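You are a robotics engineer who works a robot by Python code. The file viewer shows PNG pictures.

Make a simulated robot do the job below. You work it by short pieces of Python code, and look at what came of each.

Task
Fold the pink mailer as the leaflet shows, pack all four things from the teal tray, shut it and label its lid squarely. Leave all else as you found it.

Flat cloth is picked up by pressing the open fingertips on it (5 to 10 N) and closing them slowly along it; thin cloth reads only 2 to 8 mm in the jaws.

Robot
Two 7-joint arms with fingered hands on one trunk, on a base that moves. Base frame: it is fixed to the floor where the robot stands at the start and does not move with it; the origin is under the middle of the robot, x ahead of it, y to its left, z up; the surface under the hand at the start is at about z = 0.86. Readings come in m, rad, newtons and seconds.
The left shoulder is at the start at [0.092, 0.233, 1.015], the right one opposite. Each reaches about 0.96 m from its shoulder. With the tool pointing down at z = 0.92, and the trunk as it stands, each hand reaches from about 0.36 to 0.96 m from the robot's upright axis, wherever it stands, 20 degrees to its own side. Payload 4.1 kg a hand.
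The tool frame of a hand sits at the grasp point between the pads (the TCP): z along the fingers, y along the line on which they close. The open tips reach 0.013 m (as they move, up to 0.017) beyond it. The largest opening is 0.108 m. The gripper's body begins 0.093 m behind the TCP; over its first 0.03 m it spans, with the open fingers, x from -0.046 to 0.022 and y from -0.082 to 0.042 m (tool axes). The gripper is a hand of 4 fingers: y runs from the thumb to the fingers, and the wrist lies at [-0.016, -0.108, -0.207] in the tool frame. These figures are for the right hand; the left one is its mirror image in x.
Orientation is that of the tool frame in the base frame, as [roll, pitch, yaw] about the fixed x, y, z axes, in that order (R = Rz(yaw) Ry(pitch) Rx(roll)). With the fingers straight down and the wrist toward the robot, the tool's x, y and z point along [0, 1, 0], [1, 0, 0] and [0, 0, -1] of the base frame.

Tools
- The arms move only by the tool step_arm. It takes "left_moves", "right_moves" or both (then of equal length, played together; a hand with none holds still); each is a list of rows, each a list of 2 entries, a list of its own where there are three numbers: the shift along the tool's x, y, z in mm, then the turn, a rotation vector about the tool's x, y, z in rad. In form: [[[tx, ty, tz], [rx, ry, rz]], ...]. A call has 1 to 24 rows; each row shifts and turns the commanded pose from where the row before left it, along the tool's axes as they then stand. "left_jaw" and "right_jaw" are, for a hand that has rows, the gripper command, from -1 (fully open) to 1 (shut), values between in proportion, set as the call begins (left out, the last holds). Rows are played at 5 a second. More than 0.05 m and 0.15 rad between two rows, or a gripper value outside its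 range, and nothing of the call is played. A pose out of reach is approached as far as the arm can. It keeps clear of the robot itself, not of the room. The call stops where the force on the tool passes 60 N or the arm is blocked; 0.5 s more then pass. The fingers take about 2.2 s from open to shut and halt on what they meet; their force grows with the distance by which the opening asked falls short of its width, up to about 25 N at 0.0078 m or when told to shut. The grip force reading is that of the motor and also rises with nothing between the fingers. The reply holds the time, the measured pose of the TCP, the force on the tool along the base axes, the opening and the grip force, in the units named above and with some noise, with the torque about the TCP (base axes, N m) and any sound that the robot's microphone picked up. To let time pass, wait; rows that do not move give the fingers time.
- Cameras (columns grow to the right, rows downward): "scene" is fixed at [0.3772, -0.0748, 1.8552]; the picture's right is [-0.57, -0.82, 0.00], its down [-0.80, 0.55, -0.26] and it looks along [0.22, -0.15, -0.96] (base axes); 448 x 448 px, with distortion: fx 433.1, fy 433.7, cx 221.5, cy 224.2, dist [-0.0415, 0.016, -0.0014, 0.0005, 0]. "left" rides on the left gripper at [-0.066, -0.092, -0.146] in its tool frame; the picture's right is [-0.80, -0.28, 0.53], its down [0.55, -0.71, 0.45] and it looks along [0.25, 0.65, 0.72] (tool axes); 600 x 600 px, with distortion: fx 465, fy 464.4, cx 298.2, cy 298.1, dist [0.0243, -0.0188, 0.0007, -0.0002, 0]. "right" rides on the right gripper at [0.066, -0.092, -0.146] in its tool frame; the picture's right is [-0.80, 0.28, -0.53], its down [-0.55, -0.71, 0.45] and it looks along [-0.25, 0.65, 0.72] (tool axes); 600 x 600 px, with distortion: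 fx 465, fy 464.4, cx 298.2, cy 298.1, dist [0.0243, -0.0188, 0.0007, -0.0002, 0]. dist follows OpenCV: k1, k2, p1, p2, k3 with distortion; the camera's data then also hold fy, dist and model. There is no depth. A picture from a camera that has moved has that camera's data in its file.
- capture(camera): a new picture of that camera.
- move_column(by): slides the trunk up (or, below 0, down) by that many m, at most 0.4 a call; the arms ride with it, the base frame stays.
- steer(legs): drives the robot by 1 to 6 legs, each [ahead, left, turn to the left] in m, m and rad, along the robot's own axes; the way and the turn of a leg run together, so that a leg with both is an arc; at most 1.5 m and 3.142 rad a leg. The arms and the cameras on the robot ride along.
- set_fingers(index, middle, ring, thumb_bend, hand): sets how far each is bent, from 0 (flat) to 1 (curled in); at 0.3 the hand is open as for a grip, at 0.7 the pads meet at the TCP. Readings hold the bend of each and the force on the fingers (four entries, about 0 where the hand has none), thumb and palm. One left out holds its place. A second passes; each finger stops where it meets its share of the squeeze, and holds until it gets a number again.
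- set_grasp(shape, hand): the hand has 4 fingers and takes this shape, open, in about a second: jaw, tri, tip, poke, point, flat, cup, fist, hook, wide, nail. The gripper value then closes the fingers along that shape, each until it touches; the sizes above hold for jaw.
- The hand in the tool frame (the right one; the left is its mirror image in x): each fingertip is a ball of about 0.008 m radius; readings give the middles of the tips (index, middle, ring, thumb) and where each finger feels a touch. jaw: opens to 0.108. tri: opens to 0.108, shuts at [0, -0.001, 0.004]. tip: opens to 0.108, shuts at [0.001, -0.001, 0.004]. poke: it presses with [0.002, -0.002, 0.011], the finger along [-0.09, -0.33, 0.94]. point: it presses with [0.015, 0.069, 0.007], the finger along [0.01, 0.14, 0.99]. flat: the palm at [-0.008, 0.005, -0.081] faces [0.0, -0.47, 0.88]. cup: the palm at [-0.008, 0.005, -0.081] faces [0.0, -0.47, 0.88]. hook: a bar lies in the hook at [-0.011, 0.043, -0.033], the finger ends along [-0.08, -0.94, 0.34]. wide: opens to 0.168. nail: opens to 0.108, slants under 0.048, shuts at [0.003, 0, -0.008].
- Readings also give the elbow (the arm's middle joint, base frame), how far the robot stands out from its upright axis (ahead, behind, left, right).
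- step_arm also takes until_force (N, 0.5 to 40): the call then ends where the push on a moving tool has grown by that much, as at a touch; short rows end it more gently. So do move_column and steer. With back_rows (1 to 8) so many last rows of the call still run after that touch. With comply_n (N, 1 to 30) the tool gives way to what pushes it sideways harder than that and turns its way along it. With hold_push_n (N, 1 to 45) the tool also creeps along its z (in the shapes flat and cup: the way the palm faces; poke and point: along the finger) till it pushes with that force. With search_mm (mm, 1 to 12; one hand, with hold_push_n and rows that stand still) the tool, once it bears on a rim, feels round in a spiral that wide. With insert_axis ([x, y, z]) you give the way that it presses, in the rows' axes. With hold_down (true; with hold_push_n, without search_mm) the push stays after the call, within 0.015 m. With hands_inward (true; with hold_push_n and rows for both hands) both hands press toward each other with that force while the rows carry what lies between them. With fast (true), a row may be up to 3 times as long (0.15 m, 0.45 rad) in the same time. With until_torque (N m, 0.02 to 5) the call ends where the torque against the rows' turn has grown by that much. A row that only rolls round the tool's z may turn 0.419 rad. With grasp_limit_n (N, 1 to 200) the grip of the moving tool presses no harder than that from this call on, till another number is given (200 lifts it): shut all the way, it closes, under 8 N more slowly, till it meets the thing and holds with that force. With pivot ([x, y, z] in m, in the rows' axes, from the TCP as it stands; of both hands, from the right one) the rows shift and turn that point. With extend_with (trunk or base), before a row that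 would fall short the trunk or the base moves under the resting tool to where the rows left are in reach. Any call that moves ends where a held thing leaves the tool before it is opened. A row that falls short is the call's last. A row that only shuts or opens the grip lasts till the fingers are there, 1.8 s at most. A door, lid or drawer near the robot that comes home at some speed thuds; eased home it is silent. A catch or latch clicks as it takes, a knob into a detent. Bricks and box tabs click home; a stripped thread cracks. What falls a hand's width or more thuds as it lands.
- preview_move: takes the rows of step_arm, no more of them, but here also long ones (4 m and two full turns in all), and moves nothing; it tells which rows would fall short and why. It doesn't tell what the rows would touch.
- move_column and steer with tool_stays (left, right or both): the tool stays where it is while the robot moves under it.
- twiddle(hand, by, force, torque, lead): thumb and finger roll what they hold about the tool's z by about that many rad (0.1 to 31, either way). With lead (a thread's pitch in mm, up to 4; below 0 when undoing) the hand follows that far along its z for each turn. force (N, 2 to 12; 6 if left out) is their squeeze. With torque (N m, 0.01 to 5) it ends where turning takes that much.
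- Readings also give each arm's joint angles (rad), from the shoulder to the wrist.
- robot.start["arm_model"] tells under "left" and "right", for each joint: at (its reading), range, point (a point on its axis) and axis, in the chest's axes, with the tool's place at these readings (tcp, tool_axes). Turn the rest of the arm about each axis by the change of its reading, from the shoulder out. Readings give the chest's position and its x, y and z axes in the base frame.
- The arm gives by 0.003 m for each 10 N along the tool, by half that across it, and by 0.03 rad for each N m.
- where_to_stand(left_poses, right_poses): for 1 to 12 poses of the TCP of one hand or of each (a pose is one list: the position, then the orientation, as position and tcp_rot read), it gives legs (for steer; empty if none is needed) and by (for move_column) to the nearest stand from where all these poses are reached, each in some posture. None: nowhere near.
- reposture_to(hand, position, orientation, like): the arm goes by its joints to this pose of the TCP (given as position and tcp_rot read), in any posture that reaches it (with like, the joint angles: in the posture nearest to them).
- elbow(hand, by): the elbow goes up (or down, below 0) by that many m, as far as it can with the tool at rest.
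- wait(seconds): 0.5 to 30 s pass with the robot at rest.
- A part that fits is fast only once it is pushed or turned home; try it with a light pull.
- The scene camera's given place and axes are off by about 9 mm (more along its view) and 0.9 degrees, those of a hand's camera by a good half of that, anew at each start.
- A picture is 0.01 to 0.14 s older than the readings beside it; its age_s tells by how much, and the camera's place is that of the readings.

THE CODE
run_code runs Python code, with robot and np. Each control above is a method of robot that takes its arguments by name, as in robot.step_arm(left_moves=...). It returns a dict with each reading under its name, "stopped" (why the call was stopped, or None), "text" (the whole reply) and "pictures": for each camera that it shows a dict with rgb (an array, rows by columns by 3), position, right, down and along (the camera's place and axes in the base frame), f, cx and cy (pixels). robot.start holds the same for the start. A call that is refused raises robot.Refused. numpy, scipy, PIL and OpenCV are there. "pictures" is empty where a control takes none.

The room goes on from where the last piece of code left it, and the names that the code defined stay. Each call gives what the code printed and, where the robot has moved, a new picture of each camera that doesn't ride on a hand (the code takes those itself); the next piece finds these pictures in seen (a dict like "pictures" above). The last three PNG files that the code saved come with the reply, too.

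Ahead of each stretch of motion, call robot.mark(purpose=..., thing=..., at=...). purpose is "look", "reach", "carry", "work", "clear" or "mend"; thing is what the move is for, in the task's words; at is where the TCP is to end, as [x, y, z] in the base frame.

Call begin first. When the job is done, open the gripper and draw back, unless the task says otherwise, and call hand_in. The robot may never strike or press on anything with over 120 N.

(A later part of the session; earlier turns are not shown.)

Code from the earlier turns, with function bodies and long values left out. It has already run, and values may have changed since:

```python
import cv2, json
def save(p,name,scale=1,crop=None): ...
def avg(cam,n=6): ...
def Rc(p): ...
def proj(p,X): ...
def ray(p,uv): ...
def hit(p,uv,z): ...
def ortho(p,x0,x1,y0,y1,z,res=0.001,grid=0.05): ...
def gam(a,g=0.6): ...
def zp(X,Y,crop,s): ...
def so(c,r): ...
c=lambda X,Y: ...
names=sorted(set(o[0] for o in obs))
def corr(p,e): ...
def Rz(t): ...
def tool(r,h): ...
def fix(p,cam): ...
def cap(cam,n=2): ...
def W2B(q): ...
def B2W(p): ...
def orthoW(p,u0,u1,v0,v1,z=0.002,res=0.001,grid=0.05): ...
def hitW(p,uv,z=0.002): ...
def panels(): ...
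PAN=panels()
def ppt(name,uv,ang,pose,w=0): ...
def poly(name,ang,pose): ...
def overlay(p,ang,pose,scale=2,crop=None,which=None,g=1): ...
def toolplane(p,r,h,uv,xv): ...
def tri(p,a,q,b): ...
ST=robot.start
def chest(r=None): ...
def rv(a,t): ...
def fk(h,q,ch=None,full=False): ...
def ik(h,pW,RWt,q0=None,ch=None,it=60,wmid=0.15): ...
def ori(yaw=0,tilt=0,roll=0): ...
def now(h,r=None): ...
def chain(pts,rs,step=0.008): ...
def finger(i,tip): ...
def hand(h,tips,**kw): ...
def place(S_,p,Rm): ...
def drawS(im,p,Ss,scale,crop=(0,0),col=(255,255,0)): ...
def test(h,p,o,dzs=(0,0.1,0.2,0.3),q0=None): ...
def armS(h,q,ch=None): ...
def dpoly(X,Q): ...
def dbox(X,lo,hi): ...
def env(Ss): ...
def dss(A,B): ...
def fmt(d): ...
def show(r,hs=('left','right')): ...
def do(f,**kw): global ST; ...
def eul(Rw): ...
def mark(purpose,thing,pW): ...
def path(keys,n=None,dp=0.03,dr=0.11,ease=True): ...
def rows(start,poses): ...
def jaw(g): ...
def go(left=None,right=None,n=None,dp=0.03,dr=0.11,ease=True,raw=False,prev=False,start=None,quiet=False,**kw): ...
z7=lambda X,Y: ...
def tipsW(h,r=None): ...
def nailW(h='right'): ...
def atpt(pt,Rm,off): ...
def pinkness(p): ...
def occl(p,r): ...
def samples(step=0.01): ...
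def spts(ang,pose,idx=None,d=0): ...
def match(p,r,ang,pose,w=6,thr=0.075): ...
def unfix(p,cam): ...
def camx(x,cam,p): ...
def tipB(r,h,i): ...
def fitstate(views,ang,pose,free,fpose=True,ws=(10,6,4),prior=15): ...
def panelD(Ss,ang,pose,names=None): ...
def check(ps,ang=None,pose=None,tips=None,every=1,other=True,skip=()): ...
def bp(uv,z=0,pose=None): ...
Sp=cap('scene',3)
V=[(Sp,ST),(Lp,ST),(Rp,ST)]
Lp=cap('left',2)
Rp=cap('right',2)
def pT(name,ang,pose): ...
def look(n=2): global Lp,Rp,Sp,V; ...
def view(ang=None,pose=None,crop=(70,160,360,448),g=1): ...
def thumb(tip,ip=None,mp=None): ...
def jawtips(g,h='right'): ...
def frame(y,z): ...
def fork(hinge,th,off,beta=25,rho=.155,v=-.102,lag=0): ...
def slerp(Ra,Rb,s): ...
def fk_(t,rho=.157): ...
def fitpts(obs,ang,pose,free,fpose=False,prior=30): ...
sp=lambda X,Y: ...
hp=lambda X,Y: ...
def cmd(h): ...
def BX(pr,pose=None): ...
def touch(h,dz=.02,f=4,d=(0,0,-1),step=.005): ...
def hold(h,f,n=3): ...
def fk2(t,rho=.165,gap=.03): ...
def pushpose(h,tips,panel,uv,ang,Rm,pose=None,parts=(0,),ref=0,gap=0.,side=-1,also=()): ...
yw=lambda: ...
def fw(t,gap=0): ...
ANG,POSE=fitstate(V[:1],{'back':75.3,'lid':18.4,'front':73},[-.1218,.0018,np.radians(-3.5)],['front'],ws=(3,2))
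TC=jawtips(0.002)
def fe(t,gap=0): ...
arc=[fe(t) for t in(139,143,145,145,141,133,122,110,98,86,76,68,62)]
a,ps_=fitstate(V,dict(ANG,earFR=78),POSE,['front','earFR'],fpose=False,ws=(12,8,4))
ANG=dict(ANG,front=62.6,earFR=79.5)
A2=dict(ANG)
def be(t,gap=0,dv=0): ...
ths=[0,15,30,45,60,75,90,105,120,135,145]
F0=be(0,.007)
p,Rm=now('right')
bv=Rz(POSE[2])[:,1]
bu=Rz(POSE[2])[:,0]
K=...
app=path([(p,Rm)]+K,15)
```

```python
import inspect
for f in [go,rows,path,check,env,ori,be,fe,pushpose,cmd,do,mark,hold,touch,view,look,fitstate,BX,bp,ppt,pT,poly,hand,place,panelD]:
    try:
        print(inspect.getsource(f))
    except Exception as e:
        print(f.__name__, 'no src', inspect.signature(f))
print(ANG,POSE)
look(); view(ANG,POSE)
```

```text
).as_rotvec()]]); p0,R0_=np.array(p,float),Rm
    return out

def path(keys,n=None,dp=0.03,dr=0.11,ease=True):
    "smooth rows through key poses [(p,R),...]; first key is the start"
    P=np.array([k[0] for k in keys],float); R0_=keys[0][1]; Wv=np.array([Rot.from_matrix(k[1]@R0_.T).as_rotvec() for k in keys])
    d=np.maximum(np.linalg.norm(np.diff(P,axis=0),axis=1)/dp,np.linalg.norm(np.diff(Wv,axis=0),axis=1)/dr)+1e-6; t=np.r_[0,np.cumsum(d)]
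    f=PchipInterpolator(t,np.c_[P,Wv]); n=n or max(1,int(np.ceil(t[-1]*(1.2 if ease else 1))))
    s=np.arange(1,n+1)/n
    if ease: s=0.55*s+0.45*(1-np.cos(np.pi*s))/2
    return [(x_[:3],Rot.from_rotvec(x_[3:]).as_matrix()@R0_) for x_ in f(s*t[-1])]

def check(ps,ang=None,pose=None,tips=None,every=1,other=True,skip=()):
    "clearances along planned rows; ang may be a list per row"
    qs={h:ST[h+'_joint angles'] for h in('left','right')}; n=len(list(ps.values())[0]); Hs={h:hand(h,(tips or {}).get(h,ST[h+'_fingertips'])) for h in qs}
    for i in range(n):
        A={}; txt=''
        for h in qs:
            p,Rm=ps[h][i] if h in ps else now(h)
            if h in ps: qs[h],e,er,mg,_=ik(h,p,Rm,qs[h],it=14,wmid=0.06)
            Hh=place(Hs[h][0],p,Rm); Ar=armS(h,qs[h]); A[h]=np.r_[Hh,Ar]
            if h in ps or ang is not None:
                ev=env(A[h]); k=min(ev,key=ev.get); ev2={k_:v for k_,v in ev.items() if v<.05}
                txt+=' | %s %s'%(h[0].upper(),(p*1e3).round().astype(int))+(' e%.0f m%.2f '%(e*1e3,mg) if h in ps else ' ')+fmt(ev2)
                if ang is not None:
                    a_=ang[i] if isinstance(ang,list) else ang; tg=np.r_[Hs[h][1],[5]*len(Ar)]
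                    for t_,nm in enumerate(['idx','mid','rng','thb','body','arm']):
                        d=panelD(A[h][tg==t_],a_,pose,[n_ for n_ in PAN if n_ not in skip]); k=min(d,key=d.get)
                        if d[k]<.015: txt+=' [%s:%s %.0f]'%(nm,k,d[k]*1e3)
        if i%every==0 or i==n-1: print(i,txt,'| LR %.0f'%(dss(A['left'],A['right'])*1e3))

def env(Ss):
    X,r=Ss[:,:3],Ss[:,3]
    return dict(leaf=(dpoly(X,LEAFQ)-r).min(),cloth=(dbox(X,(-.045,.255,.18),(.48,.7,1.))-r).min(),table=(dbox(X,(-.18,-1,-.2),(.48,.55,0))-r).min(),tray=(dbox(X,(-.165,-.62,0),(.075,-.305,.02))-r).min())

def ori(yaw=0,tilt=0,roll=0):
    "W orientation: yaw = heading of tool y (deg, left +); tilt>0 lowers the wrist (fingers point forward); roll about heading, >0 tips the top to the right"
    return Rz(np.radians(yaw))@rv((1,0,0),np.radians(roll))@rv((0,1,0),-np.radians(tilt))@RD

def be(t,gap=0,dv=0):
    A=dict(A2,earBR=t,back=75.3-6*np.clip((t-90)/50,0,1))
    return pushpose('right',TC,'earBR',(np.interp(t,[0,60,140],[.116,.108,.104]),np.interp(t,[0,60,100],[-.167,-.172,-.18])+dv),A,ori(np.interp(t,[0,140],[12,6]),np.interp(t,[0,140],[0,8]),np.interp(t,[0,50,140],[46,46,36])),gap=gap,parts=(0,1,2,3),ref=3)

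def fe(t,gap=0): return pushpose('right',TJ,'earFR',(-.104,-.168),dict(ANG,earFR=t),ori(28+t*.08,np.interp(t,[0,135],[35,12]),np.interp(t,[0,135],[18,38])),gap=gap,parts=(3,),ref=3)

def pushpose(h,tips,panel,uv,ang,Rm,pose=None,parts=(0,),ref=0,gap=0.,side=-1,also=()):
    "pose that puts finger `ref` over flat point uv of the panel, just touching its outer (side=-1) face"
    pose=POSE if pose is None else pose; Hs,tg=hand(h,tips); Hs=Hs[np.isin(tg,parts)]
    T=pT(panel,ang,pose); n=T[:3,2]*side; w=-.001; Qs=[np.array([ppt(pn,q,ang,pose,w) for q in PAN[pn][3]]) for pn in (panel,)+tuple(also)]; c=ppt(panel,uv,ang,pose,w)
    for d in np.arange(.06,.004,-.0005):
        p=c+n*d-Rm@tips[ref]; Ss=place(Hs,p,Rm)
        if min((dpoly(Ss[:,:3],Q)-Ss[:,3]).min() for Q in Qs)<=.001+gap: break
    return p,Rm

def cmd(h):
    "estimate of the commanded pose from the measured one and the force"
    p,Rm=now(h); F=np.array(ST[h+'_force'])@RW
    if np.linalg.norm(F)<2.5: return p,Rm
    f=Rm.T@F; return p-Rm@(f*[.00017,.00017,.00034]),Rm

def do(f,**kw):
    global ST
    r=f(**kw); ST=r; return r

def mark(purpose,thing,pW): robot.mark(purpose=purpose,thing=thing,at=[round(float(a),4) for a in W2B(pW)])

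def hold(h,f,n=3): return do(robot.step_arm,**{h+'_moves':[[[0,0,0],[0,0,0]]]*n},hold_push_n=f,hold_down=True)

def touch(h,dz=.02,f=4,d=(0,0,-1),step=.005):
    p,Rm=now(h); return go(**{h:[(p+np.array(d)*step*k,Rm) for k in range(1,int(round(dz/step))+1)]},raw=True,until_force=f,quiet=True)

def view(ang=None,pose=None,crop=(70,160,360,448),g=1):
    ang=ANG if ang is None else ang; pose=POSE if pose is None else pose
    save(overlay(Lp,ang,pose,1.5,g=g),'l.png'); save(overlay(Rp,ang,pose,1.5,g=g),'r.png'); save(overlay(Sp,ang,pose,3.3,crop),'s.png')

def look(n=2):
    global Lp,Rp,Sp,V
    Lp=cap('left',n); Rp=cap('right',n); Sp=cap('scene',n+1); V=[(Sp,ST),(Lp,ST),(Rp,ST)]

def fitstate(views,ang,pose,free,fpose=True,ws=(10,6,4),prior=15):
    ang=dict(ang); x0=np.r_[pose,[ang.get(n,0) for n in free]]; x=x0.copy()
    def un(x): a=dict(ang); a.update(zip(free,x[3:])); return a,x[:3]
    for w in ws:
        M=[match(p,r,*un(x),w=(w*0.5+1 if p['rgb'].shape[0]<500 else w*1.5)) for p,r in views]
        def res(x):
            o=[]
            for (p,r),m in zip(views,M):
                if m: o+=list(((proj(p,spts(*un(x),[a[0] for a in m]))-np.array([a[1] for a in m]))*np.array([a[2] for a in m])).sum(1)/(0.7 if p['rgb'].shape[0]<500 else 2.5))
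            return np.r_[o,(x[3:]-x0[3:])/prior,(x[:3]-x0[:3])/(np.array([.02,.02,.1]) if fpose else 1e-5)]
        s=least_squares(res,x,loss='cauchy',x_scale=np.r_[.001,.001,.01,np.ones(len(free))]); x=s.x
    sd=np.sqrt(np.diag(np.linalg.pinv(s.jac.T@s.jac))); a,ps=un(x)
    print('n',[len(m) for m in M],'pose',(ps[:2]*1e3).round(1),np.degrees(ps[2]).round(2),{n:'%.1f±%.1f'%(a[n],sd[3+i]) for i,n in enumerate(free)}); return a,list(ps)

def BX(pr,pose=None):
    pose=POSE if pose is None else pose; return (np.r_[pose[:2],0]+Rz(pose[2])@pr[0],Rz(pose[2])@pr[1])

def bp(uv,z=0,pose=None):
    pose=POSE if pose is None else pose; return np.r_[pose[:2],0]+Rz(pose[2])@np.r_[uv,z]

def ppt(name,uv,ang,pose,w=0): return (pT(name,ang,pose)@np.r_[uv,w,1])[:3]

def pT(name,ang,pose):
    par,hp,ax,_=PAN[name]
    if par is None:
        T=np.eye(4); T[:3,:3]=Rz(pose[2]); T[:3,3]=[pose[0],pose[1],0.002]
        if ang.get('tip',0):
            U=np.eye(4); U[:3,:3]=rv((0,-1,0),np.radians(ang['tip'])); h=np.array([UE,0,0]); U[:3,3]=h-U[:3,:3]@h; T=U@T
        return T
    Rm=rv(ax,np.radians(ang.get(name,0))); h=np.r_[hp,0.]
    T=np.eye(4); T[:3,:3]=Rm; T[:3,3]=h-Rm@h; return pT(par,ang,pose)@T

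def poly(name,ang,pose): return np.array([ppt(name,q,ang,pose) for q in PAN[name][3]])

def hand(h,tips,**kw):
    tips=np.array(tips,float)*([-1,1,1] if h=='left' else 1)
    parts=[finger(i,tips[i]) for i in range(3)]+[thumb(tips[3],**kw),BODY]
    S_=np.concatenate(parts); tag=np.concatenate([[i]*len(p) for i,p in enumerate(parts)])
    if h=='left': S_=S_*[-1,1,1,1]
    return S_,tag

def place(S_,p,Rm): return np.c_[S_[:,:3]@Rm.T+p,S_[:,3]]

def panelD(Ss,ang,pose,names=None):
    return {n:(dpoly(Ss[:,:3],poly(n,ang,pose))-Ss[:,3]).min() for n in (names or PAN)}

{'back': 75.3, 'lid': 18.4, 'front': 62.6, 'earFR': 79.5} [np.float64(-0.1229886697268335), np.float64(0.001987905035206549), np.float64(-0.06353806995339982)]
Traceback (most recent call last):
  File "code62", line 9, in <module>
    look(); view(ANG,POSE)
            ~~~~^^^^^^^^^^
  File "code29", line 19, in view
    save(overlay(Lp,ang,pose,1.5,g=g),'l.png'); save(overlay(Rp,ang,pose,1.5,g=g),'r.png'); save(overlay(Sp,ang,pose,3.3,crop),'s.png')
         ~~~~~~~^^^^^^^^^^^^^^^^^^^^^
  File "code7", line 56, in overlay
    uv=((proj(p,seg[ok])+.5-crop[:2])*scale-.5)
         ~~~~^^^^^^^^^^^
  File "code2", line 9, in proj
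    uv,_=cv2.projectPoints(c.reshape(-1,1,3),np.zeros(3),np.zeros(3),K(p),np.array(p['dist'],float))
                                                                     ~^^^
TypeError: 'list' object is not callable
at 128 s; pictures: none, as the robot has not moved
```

```python
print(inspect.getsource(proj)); print({k:(v if k!='rgb' else v.shape) for k,v in Lp.items()})
import re
users=[n for n,f in list(globals().items()) if inspect.isfunction(f) and 'K' in f.__code__.co_names]
print(users)
def Kmat(p): return np.array([[p['f'],0,p['cx']],[0,p.get('fy',p['f']),p['cy']],[0,0,1.]])
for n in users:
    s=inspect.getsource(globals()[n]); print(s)
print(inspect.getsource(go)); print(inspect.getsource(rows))
```

```text
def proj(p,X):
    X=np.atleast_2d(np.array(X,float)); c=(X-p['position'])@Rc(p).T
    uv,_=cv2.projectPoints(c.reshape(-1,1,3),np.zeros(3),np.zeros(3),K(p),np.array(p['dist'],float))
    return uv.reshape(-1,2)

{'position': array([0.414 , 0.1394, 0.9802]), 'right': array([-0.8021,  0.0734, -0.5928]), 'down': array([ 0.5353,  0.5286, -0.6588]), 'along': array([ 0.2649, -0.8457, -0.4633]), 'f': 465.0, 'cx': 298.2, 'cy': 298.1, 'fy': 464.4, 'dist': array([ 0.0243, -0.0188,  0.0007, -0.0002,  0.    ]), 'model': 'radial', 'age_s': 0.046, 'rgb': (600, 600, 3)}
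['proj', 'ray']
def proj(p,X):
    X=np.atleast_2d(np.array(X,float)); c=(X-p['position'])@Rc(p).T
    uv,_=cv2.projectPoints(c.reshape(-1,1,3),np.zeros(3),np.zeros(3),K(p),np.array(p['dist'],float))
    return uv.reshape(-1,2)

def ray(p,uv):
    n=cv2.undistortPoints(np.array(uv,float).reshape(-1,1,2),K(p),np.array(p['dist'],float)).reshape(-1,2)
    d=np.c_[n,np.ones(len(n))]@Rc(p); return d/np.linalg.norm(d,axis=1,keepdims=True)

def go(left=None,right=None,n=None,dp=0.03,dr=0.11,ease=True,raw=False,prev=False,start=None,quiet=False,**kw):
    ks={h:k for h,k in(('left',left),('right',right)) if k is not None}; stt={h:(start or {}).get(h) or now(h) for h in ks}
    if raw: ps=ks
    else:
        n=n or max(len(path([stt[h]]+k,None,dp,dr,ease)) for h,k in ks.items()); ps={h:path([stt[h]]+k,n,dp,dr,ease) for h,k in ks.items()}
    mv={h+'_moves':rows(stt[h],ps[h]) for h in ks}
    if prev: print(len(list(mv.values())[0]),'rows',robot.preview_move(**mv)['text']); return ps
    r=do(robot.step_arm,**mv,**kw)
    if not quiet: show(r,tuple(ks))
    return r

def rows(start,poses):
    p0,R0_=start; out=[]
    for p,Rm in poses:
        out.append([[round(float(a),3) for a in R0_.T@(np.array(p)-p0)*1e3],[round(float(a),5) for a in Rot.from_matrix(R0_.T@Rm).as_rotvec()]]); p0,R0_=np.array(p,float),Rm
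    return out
at 128 s; pictures: none, as the robot has not moved
```

```python
def proj(p,X):
    X=np.atleast_2d(np.array(X,float)); c=(X-p['position'])@Rc(p).T
    uv,_=cv2.projectPoints(c.reshape(-1,1,3),np.zeros(3),np.zeros(3),Kmat(p),np.array(p['dist'],float))
    return uv.reshape(-1,2)
def ray(p,uv):
    n=cv2.undistortPoints(np.array(uv,float).reshape(-1,1,2),Kmat(p),np.array(p['dist'],float)).reshape(-1,2)
    d=np.c_[n,np.ones(len(n))]@Rc(p); return d/np.linalg.norm(d,axis=1,keepdims=True)
# which globals do my helpers use, and their types (to avoid overwriting them)
used=set()
for n,f in list(globals().items()):
    if inspect.isfunction(f) and f.__code__.co_filename.startswith('code'):
        def names(c):
            s=set(c.co_names)
            for k in c.co_consts:
                if inspect.iscode(k): s|=names(k)
            return s
        used|={a for a in names(f.__code__) if a in globals()}
print({a:type(globals()[a]).__name__ for a in sorted(used) if len(a)<=3})
for k,v in PAN.items(): print(k,v[0],v[1],v[2],np.round(v[3],4).tolist())
view(ANG,POSE)
```

```text
{'A2': 'dict', 'AM': 'dict', 'ANG': 'dict', 'B2W': 'function', 'BX': 'function', 'CAL': 'list', 'FL': 'list', 'H1': 'ndarray', 'HB': 'ndarray', 'Lp': 'dict', 'M': 'list', 'MCP': 'list', 'O': 'ndarray', 'PAN': 'dict', 'QR': 'ndarray', 'RD': 'ndarray', 'RW': 'ndarray', 'Rc': 'function', 'Rot': 'type', 'Rp': 'dict', 'Rz': 'function', 'S0': 'dict', 'SM': 'list', 'ST': 'dict', 'Sp': 'dict', 'TC': 'ndarray', 'TJ': 'ndarray', 'UE': 'float', 'V': 'list', 'W2B': 'function', 'avg': 'function', 'cap': 'function', 'cv2': 'module', 'do': 'function', 'dss': 'function', 'eS': 'ndarray', 'env': 'function', 'fix': 'function', 'fk': 'function', 'fmt': 'function', 'gam': 'function', 'go': 'function', 'hit':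 'function', 'ik': 'function', 'now': 'function', 'np': 'module', 'ori': 'function', 'pT': 'function', 'ppt': 'function', 'ray': 'function', 'rv': 'function', 'x': 'ndarray', 'zp': 'function'}
base None None None [[-0.076, -0.117], [0.076, -0.117], [0.076, 0.117], [-0.076, 0.117]]
front base (-0.076, 0) (0, 1, 0) [[-0.076, -0.114], [-0.1465, -0.114], [-0.1465, 0.114], [-0.076, 0.114]]
back base (0.076, 0) (0, -1, 0) [[0.076, -0.114], [0.148, -0.114], [0.148, 0.114], [0.076, 0.114]]
lid back (0.148, 0) (0, -1, 0) [[0.148, -0.1055], [0.292, -0.1055], [0.292, 0.1055], [0.148, 0.1055]]
tuck lid (0.2925, 0) (0, -1, 0) [[0.2925, -0.1], [0.342, -0.1], [0.354, -0.094], [0.359, -0.082], [0.359, 0.082], [0.354, 0.094], [0.342, 0.1], [0.2925, 0.1]]
earBL back (0, 0.114) (1, 0, 0) [[0.078, 0.114], [0.078, 0.179], [0.0815, 0.183], [0.1297, 0.183], [0.1428, 0.157], [0.1445, 0.114]]
earFL front (0, 0.114) (1, 0, 0) [[-0.078, 0.114], [-0.078, 0.179], [-0.0815, 0.183], [-0.1297, 0.183], [-0.1428, 0.157], [-0.1445, 0.114]]
sideL base (0, 0.117) (1, 0, 0) [[-0.076, 0.117], [0.076, 0.117], [0.076, 0.19], [-0.076, 0.19]]
spineL sideL (0, 0.19) (1, 0, 0) [[-0.072, 0.19], [0.072, 0.19], [0.072, 0.197], [-0.072, 0.197]]
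innerL spineL (0, 0.197) (1, 0, 0) [[-0.072, 0.197], [0.072, 0.197], [0.0686, 0.2675], [-0.0686, 0.2675]]
dustL lid (0, 0.1055) (1, 0, 0) [[0.149, 0.1055], [0.158, 0.125], [0.172, 0.143], [0.19, 0.158], [0.2114, 0.169], [0.2629, 0.169], [0.286, 0.1055]]
earBR back (0, -0.114) (-1, 0, 0) [[0.078, -0.114], [0.078, -0.179], [0.0815, -0.183], [0.1297, -0.183], [0.1428, -0.157], [0.1445, -0.114]]
earFR front (0, -0.114) (-1, 0, 0) [[-0.078, -0.114], [-0.078, -0.179], [-0.0815, -0.183], [-0.1297, -0.183], [-0.1428, -0.157], [-0.1445, -0.114]]
sideR base (0, -0.117) (-1, 0, 0) [[-0.076, -0.117], [0.076, -0.117], [0.076, -0.19], [-0.076, -0.19]]
spineR sideR (0, -0.19) (-1, 0, 0) [[-0.072, -0.19], [0.072, -0.19], [0.072, -0.197], [-0.072, -0.197]]
innerR spineR (0, -0.197) (-1, 0, 0) [[-0.072, -0.197], [0.072, -0.197], [0.0686, -0.2675], [-0.0686, -0.2675]]
dustR lid (0, -0.1055) (-1, 0, 0) [[0.149, -0.1055], [0.158, -0.125], [0.172, -0.143], [0.19, -0.158], [0.2114, -0.169], [0.2629, -0.169], [0.286, -0.1055]]
at 128 s; pictures: l.png, r.png, s.png
```

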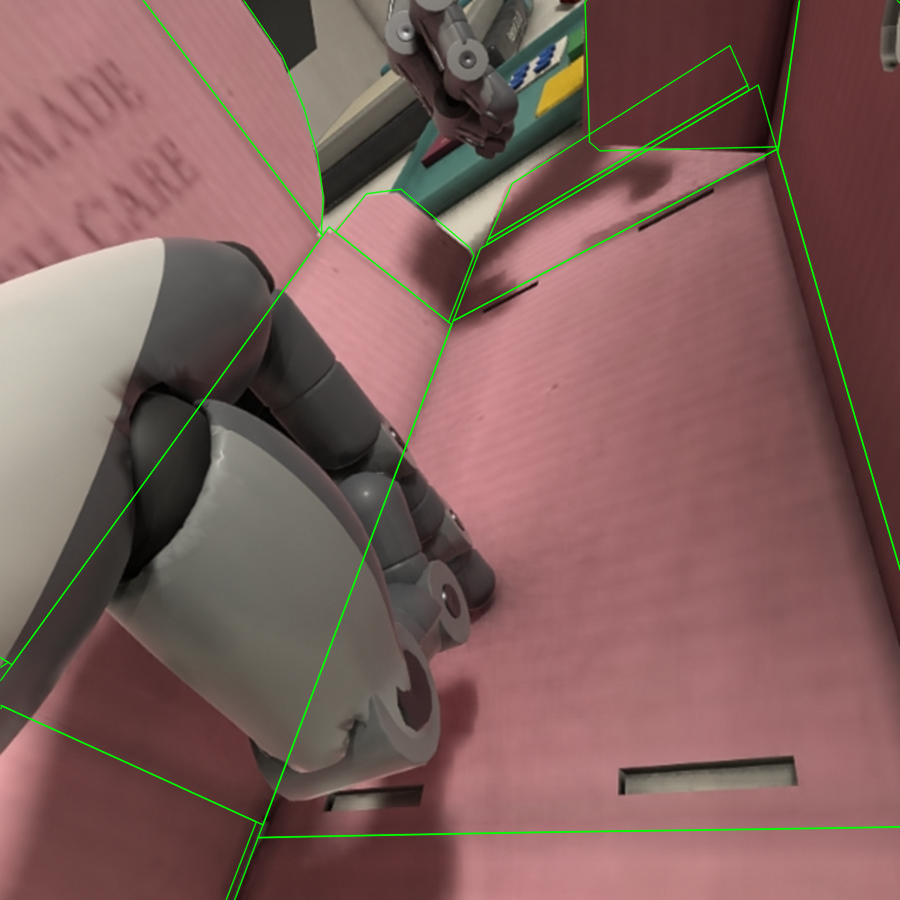

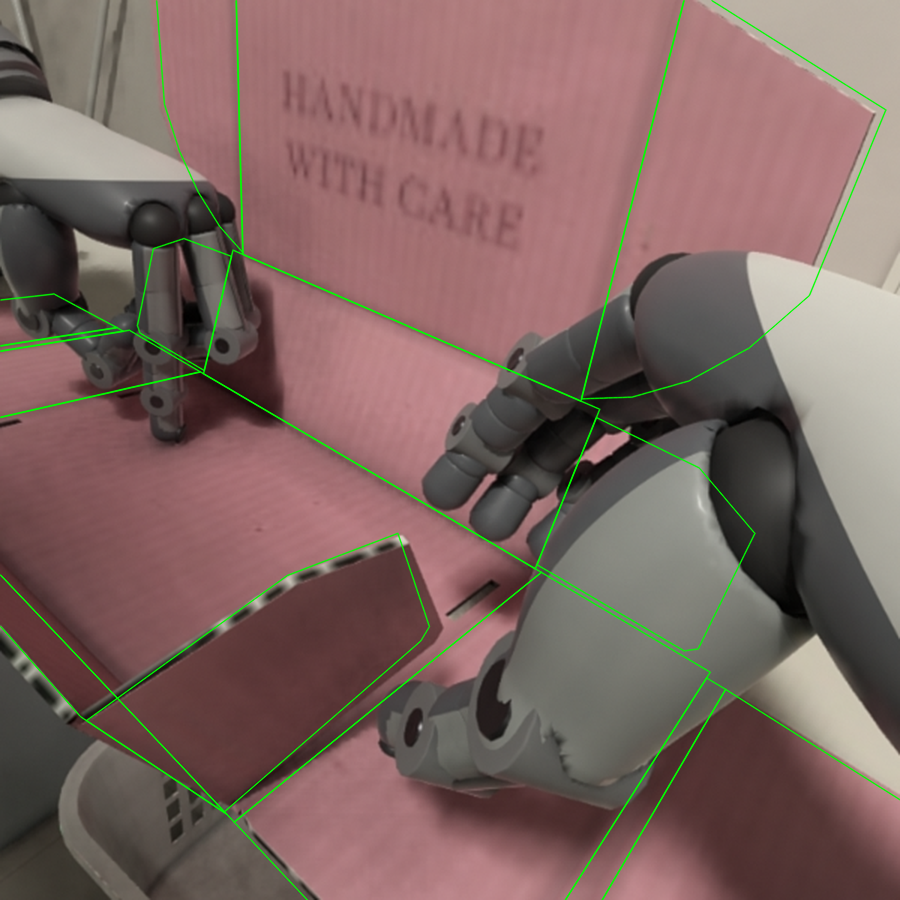

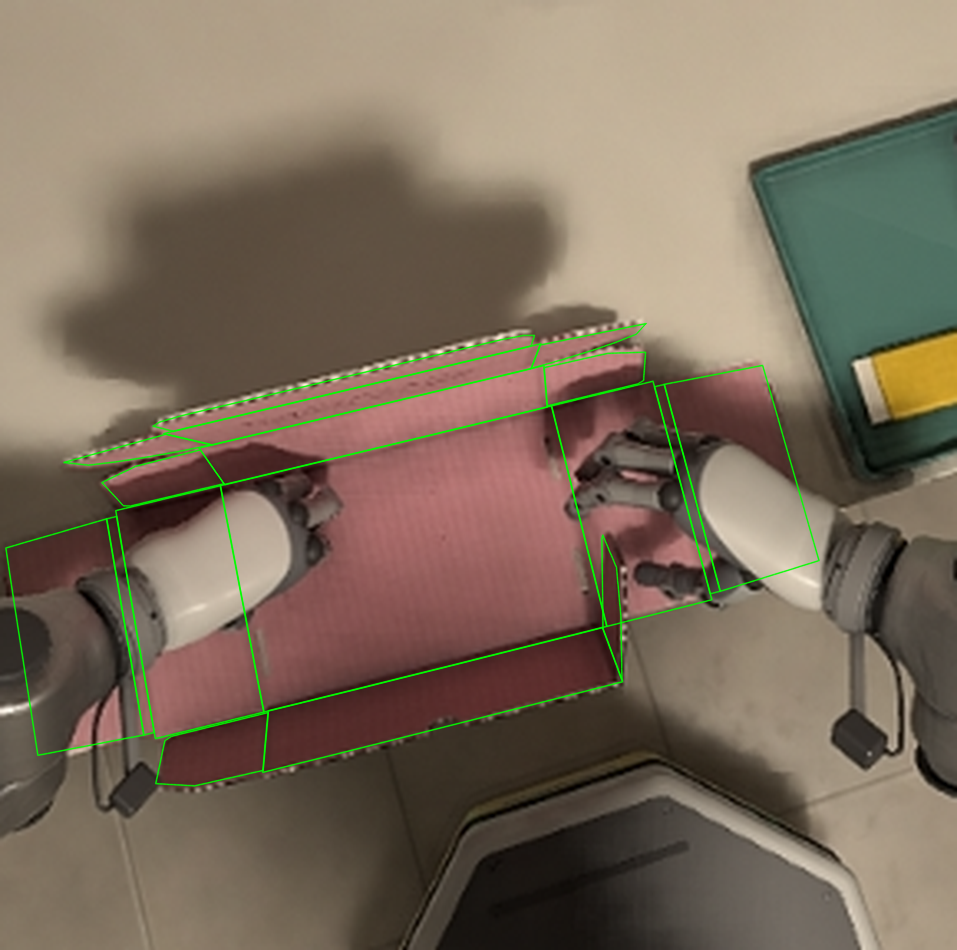

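```python
print(A2, len(app))
check({'right':app},ANG,tips={'right':TC},every=2)
ts=(0,6,15,27,40,54,68,82,96,110,124,135,143,145)
sw=[be(t) for t in ts]
check({'right':app[-1:]+sw},[dict(A2)]+[dict(A2,earBR=t,back=75.3-6*np.clip((t-90)/50,0,1)) for t in ts],tips={'right':TC})
```

```text
{'back': 75.3, 'lid': 18.4, 'front': 62.6, 'earFR': 79.5} 15
Traceback (most recent call last):
  File "code24", line 4, in panelD
    return {n:(dpoly(Ss[:,:3],poly(n,ang,pose))-Ss[:,3]).min() for n in (names or PAN)}
                              ~~~~^^^^^^^^^^^^
  File "code7", line 46, in poly
    def poly(name,ang,pose): return np.array([ppt(name,q,ang,pose) for q in PAN[name][3]])
                                              ~~~^^^^^^^^^^^^^^^^^
  File "code7", line 45, in ppt
    def ppt(name,uv,ang,pose,w=0): return (pT(name,ang,pose)@np.r_[uv,w,1])[:3]
                                           ~~^^^^^^^^^^^^^^^
  File "code29", line 6, in pT
    T=np.eye(4); T[:3,:3]=Rz(pose[2]); T[:3,3]=[pose[0],pose[1],0.002]
                             ~~~~^^^
TypeError: 'NoneType' object is not subscriptable
at 128 s; pictures: none, as the robot has not moved
```

```python
check({'right':app},ANG,POSE,tips={'right':TC},every=2)
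ts=(0,6,15,27,40,54,68,82,96,110,124,135,143,145)
sw=[be(t) for t in ts]
check({'right':app[-1:]+sw},[dict(A2)]+[dict(A2,earBR=t,back=75.3-6*np.clip((t-90)/50,0,1)) for t in ts],POSE,tips={'right':TC})
```

```text
0  | L [-96  60  12] cloth 46 table 1 [idx:base -1] | R [-151 -139   64] e0 m0.28 table 46 [idx:earFR 8] [thb:earFR 9] | LR 163
2  | L [-96  60  12] cloth 46 table 1 [idx:base -1] | R [-144 -166   71] e0 m0.28  | LR 186
4  | L [-96  60  12] cloth 46 table 1 [idx:base -1] | R [-129 -188   71] e0 m0.33 table 48 | LR 204
6  | L [-96  60  12] cloth 46 table 1 [idx:base -1] | R [ -96 -209   61] e0 m0.44 table 36 | LR 220
8  | L [-96  60  12] cloth 46 table 1 [idx:base -1] | R [ -56 -220   49] e0 m0.58 table 22 tray 46 | LR 233
10  | L [-96  60  12] cloth 46 table 1 [idx:base -1] | R [ -16 -217   41] e0 m0.72 table 13 tray 39 | LR 238
12  | L [-96  60  12] cloth 46 table 1 [idx:base -1] | R [ -10 -201   37] e0 m0.73 table 9 tray 45 | LR 224
14  | L [-96  60  12] cloth 46 table 1 [idx:base -1] | R [ -10 -173   35] e0 m0.73 table 7 [thb:earBR 9] | LR 198
0  | L [-96  60  12] cloth 46 table 1 [idx:base -1] | R [ -10 -173   35] e0 m0.73 table 7 [thb:earBR 9] | LR 198
1  | L [-96  60  12] cloth 46 table 1 [idx:base -1] | R [ -17 -172   37] e0 m0.70 table 8 [thb:earBR 2] | LR 195
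2  | L [-96  60  12] cloth 46 table 1 [idx:base -1] | R [ -25 -174   38] e0 m0.67 table 10 [thb:earBR 2] | LR 195
3  | L [-96  60  12] cloth 46 table 1 [idx:base -1] | R [ -38 -175   40] e0 m0.63 table 12 [thb:earBR 2] | LR 192
4  | L [-96  60  12] cloth 46 table 1 [idx:base -1] | R [ -53 -172   42] e0 m0.57 table 14 [idx:earBR 12] [thb:earBR 2] | LR 187
5  | L [-96  60  12] cloth 46 table 1 [idx:base -1] | R [ -67 -166   44] e0 m0.52 table 17 [idx:earBR 6] [rng:sideR 15] [thb:earBR 2] | LR 179
6  | L [-96  60  12] cloth 46 table 1 [idx:base -1] | R [ -79 -158   46] e0 m0.48 table 18 [idx:earBR 2] [thb:earBR 2] | LR 170
7  | L [-96  60  12] cloth 46 table 1 [idx:base -1] | R [ -88 -150   47] e0 m0.44 table 20 [idx:earBR 2] [thb:earBR 5] | LR 162
8  | L [-96  60  12] cloth 46 table 1 [idx:base -1] | R [ -96 -141   49] e0 m0.40 table 23 [idx:earBR 2] [thb:earBR 9] | LR 153
9  | L [-96  60  12] cloth 46 table 1 [idx:base -1] | R [-103 -129   51] e0 m0.37 table 26 [idx:earBR 2] [thb:earBR 13] | LR 141
10  | L [-96  60  12] cloth 46 table 1 [idx:base -1] | R [-103 -114   53] e0 m0.36 table 28 [idx:earBR 2] [mid:earBR 13] [thb:earBR 15] | LR 127
11  | L [-96  60  12] cloth 46 table 1 [idx:base -1] | R [-100  -99   54] e0 m0.36 table 30 [idx:earBR 2] [mid:earBR 7] | LR 112
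12  | L [-96  60  12] cloth 46 table 1 [idx:base -1] | R [-96 -88  54] e0 m0.37 table 30 [idx:earBR 2] [mid:earBR 4] [rng:earBR 14] | LR 101
13  | L [-96  60  12] cloth 46 table 1 [idx:base -1] | R [-92 -81  53] e0 m0.39 table 30 [idx:earBR 2] [mid:earBR 2] [rng:earBR 10] | LR 93
14  | L [-96  60  12] cloth 46 table 1 [idx:base -1] | R [-92 -79  53] e0 m0.39 table 30 [idx:earBR 3] [mid:earBR 2] [rng:earBR 9] | LR 91
at 128 s; pictures: none, as the robot has not moved
```

```python
mark('reach','right back ear of the pink mailer',app[-1][0])
r=go(right=app,raw=True,right_jaw=jaw(0.002))
print(np.round(r['right_fingertips'],4)); print(TC)
look(); view(ANG,POSE)
```

```text
t 131.8 stopped: None
right W [  -9.9 -174.7   32.8] y [0.978 0.208 0.004] z [-0.146  0.698 -0.701] F [-0.6  0.2  0.1] gap 0.0 ff [0.1, 0.1, 0.0, 0.0, 0.0, 0.0] q [ 0.9   1.03 -1.41  1.79  0.86 -0.16  1.38]
  > right joints allow a turn about the tool's z of: [3.142, -1.92]
[[ 0.013   0.0023  0.0047]
 [-0.0091  0.0012  0.0021]
 [-0.0272  0.0036  0.0006]
 [ 0.0025  0.0015  0.0013]]
[[ 0.009   0.009   0.004 ]
 [-0.01    0.009   0.004 ]
 [-0.028   0.009   0.    ]
 [ 0.0009 -0.009   0.003 ]]
at 133 s; pictures: scene, l.png, r.png, s.png
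```

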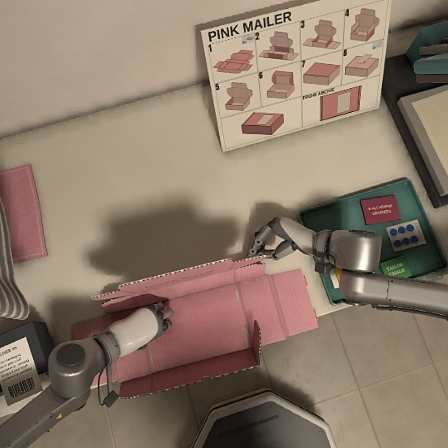

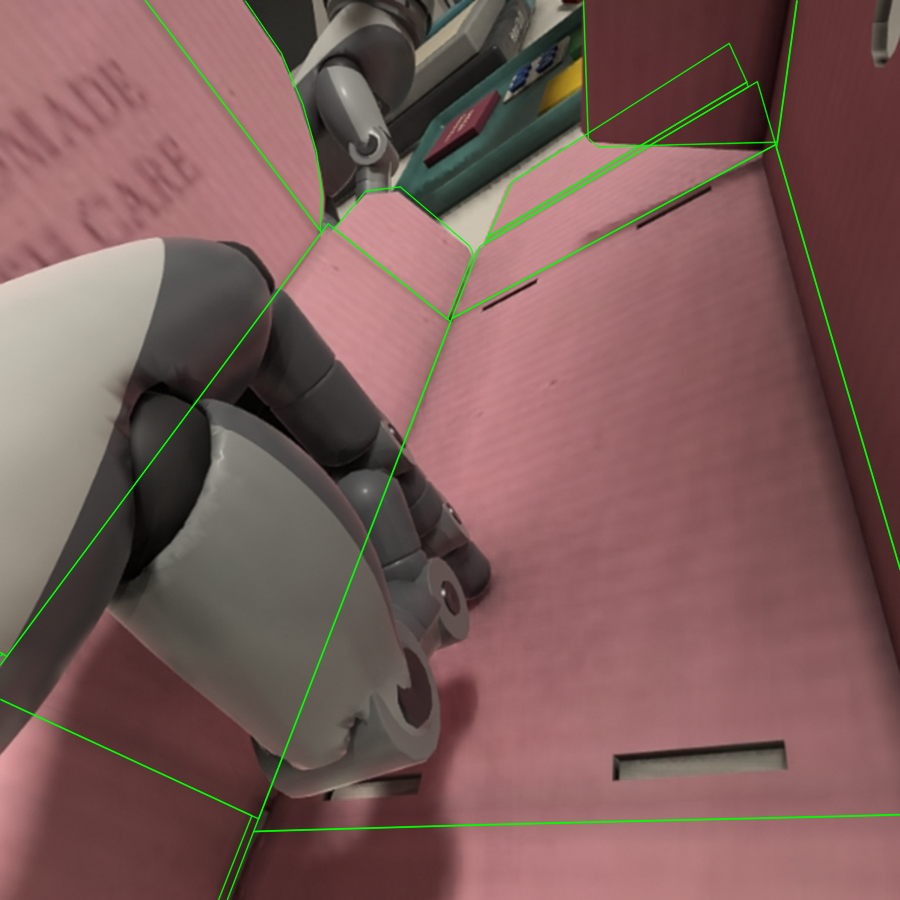

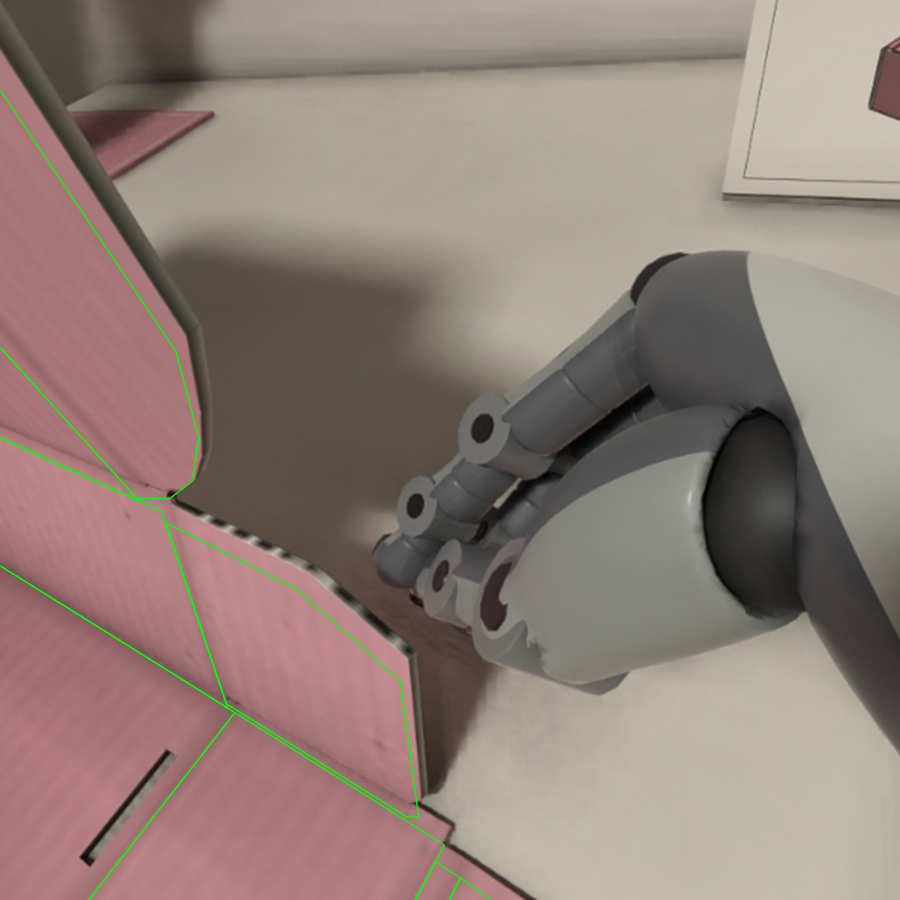

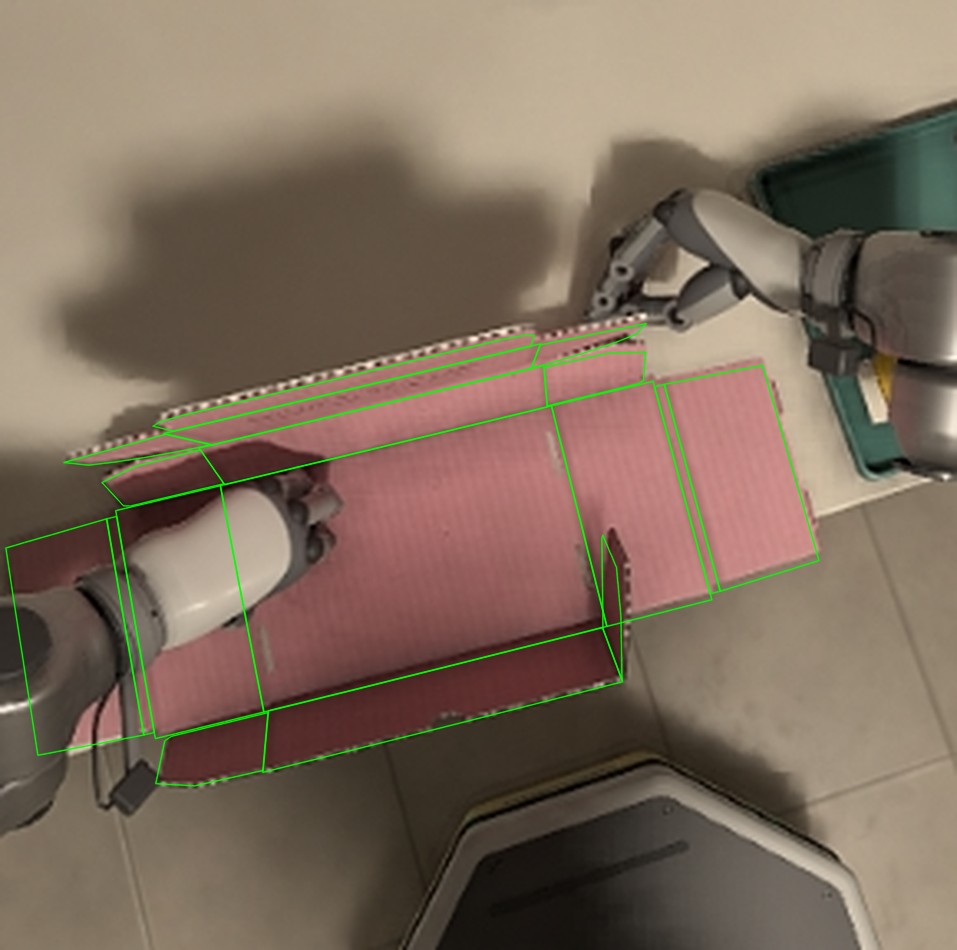

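```python
show(ST,('left','right'))
print(tipsW('left').round(4)); print(ST['left_fingertips'])
a_,p_=fitstate(V,ANG,POSE,['back','lid','front','earFR'])
view(a_,p_)
```

```text
t 131.8 stopped: None
left W [-93.6  60.   12.4] y [ 0.293 -0.895  0.337] z [ 0.1   -0.322 -0.942] F [-2.9  3.2 17.4] gap 0.0 ff [17.1, 0.0, 0.0, 0.1, 0.0, 0.0] q [ 1.01  1.07 -1.68  1.81 -0.06  0.15  1.14]
right W [  -9.9 -174.7   32.8] y [0.978 0.208 0.004] z [-0.146  0.698 -0.701] F [-0.6  0.2  0.1] gap 0.0 ff [0.1, 0.1, 0.0, 0.0, 0.0, 0.0] q [ 0.9   1.03 -1.41  1.79  0.86 -0.16  1.38]
  > right joints allow a turn about the tool's z of: [3.142, -1.92]
[[-0.0947  0.0561  0.0092]
 [-0.0907  0.0824  0.0577]
 [-0.0758  0.0941  0.0661]
 [-0.1044  0.0756  0.0538]]
[[-0.0023, 0.0021, 0.0042], [0.0094, -0.0039, -0.0496], [0.0272, -0.0072, -0.0598], [-0.0057, -0.0032, -0.0451]]
n [113, 27, 10] pose [-120.3    0.1] -3.25 {'back': '75.0±0.5', 'lid': '19.2±0.6', 'front': '62.2±0.4', 'earFR': '78.0±1.7'}
at 133 s; pictures: l.png, r.png, s.png
```

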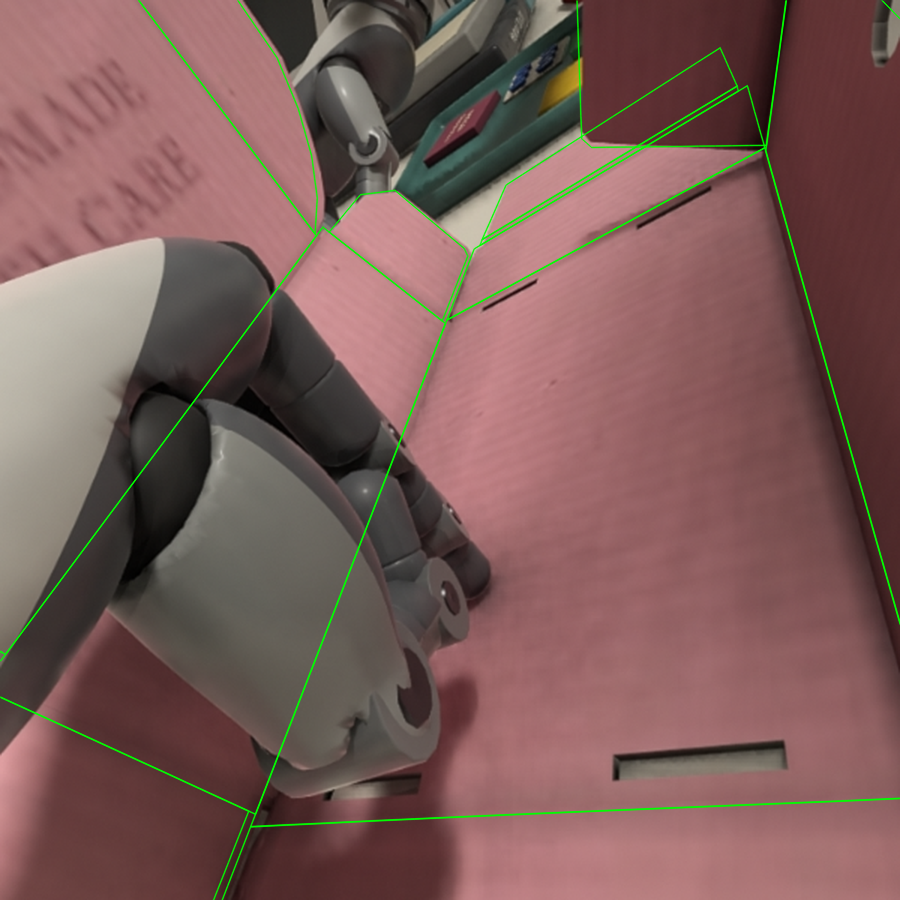

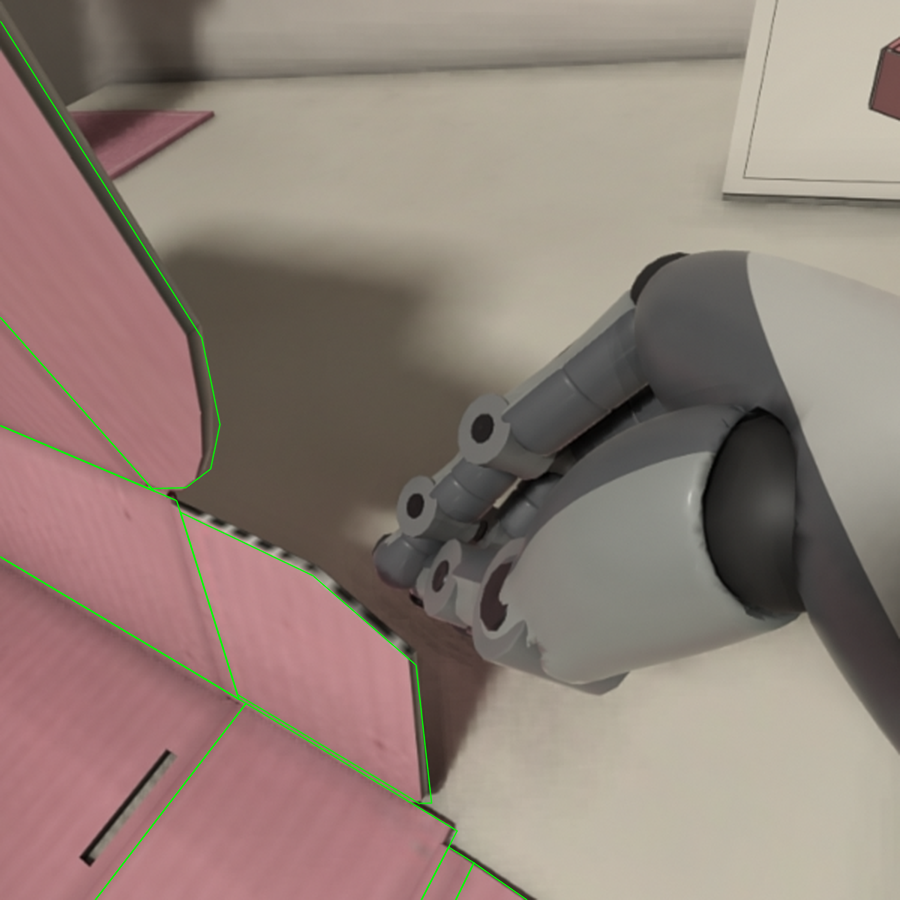

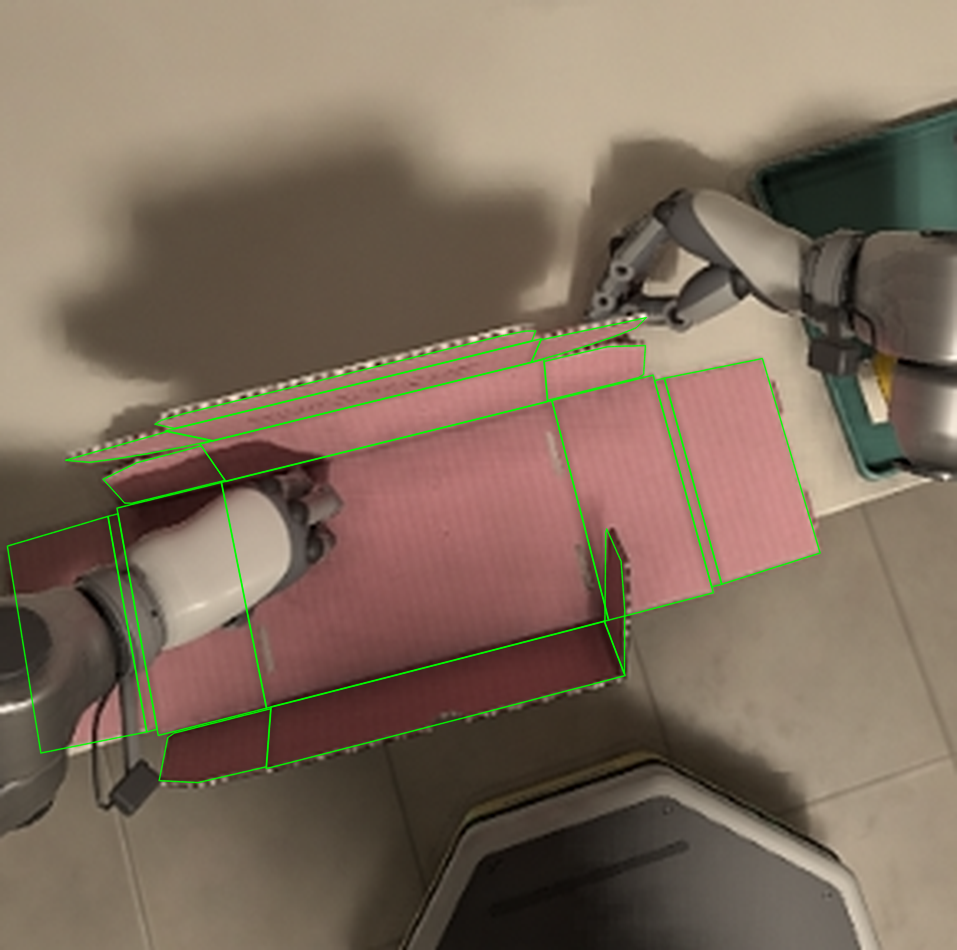

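```python
ANG=a_; POSE=p_; A2=dict(ANG); TC=np.array(ST['right_fingertips'])
sw=[be(t) for t in ts]
check({'right':sw},[dict(A2,earBR=t,back=75.3-6*np.clip((t-90)/50,0,1)) for t in ts],POSE,tips={'right':TC})
mark('work','turn the right back ear in',sw[-1][0])
r=go(right=sw,raw=True)
show(r,('left',))
look(); view(dict(ANG,earBR=145,back=70),POSE)
```

```text
0  | L [-94  60  12] cloth 45 table 1 [idx:base -1] | R [ -21 -176   34] e0 m0.70 table 6 [idx:earBR 13] [thb:earBR 1] | LR 193
1  | L [-94  60  12] cloth 45 table 1 [idx:base -1] | R [ -29 -178   35] e0 m0.67 table 7 [idx:earBR 10] [thb:earBR 2] | LR 193
2  | L [-94  60  12] cloth 45 table 1 [idx:base -1] | R [ -43 -178   37] e0 m0.62 table 9 [idx:earBR 4] [thb:earBR 2] | LR 191
3  | L [-94  60  12] cloth 45 table 1 [idx:base -1] | R [ -56 -177   39] e0 m0.57 table 11 [idx:earBR 2] [rng:sideR 10] [thb:earBR 4] | LR 188
4  | L [-94  60  12] cloth 45 table 1 [idx:base -1] | R [ -68 -175   40] e0 m0.53 table 12 [idx:earBR 2] [rng:sideR 10] [thb:earBR 9] | LR 185
5  | L [-94  60  12] cloth 45 table 1 [idx:base -1] | R [ -81 -168   42] e0 m0.48 table 14 [idx:earBR 2] [rng:sideR 12] [thb:earBR 11] | LR 178
6  | L [-94  60  12] cloth 45 table 1 [idx:base -1] | R [ -92 -159   44] e0 m0.43 table 17 [idx:earBR 2] [rng:sideR 15] [thb:earBR 12] | LR 169
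7  | L [-94  60  12] cloth 45 table 1 [idx:base -1] | R [-103 -146   46] e0 m0.39 table 19 [idx:earBR 2] [thb:earBR 12] | LR 158
8  | L [-94  60  12] cloth 45 table 1 [idx:base -1] | R [-109 -130   48] e0 m0.36 table 22 [idx:earBR 2] [thb:earBR 11] | LR 142
9  | L [-94  60  12] cloth 45 table 1 [idx:base -1] | R [-108 -112   50] e0 m0.35 table 24 [idx:earBR 2] [thb:earBR 10] | LR 125
10  | L [-94  60  12] cloth 45 table 1 [idx:base -1] | R [-102  -95   49] e0 m0.37 table 24 [idx:earBR 2] [mid:earBR 9] [thb:earBR 8] | LR 106
11  | L [-94  60  12] cloth 45 table 1 [idx:base -1] | R [-95 -83  48] e0 m0.39 table 24 [idx:earBR 2] [mid:earBR 4] [rng:earBR 13] [thb:earBR 8] | LR 93
12  | L [-94  60  12] cloth 45 table 1 [idx:base -1] | R [-90 -76  46] e0 m0.41 table 22 [idx:earBR 3] [mid:earBR 2] [rng:earBR 9] [thb:earBR 9] | LR 86
13  | L [-94  60  12] cloth 45 table 1 [idx:base -1] | R [-89 -75  46] e0 m0.41 table 22 [idx:earBR 3] [mid:earBR 2] [rng:earBR 8] [thb:earBR 9] | LR 84
t 136.3 stopped: None
right W [-87.8 -74.3  47.6] y [0.994 0.018 0.107] z [ 0.075  0.597 -0.798] F [-0.3  0.3  0.1] gap 0.0 ff [0.0, 0.0, 0.0, 0.0, 0.1, 0.1] q [ 0.51  0.72 -1.05  2.1   0.12 -0.9   1.66]
  > right joints allow a turn about the tool's z of: [1.745, -6.109]
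t 136.3 stopped: None
left W [-93.7  58.8  13.5] y [ 0.293 -0.894  0.339] z [ 0.101 -0.324 -0.941] F [-1.1  1.3 17.8] gap 0.0 ff [18.2, 0.0, 0.0, 0.0, 0.1, 0.0] q [ 1.01  1.06 -1.68  1.8  -0.05  0.15  1.14]
  > right joints allow a turn about the tool's z of: [1.745, -6.109]
at 137 s; pictures: scene, l.png, r.png, s.png
```

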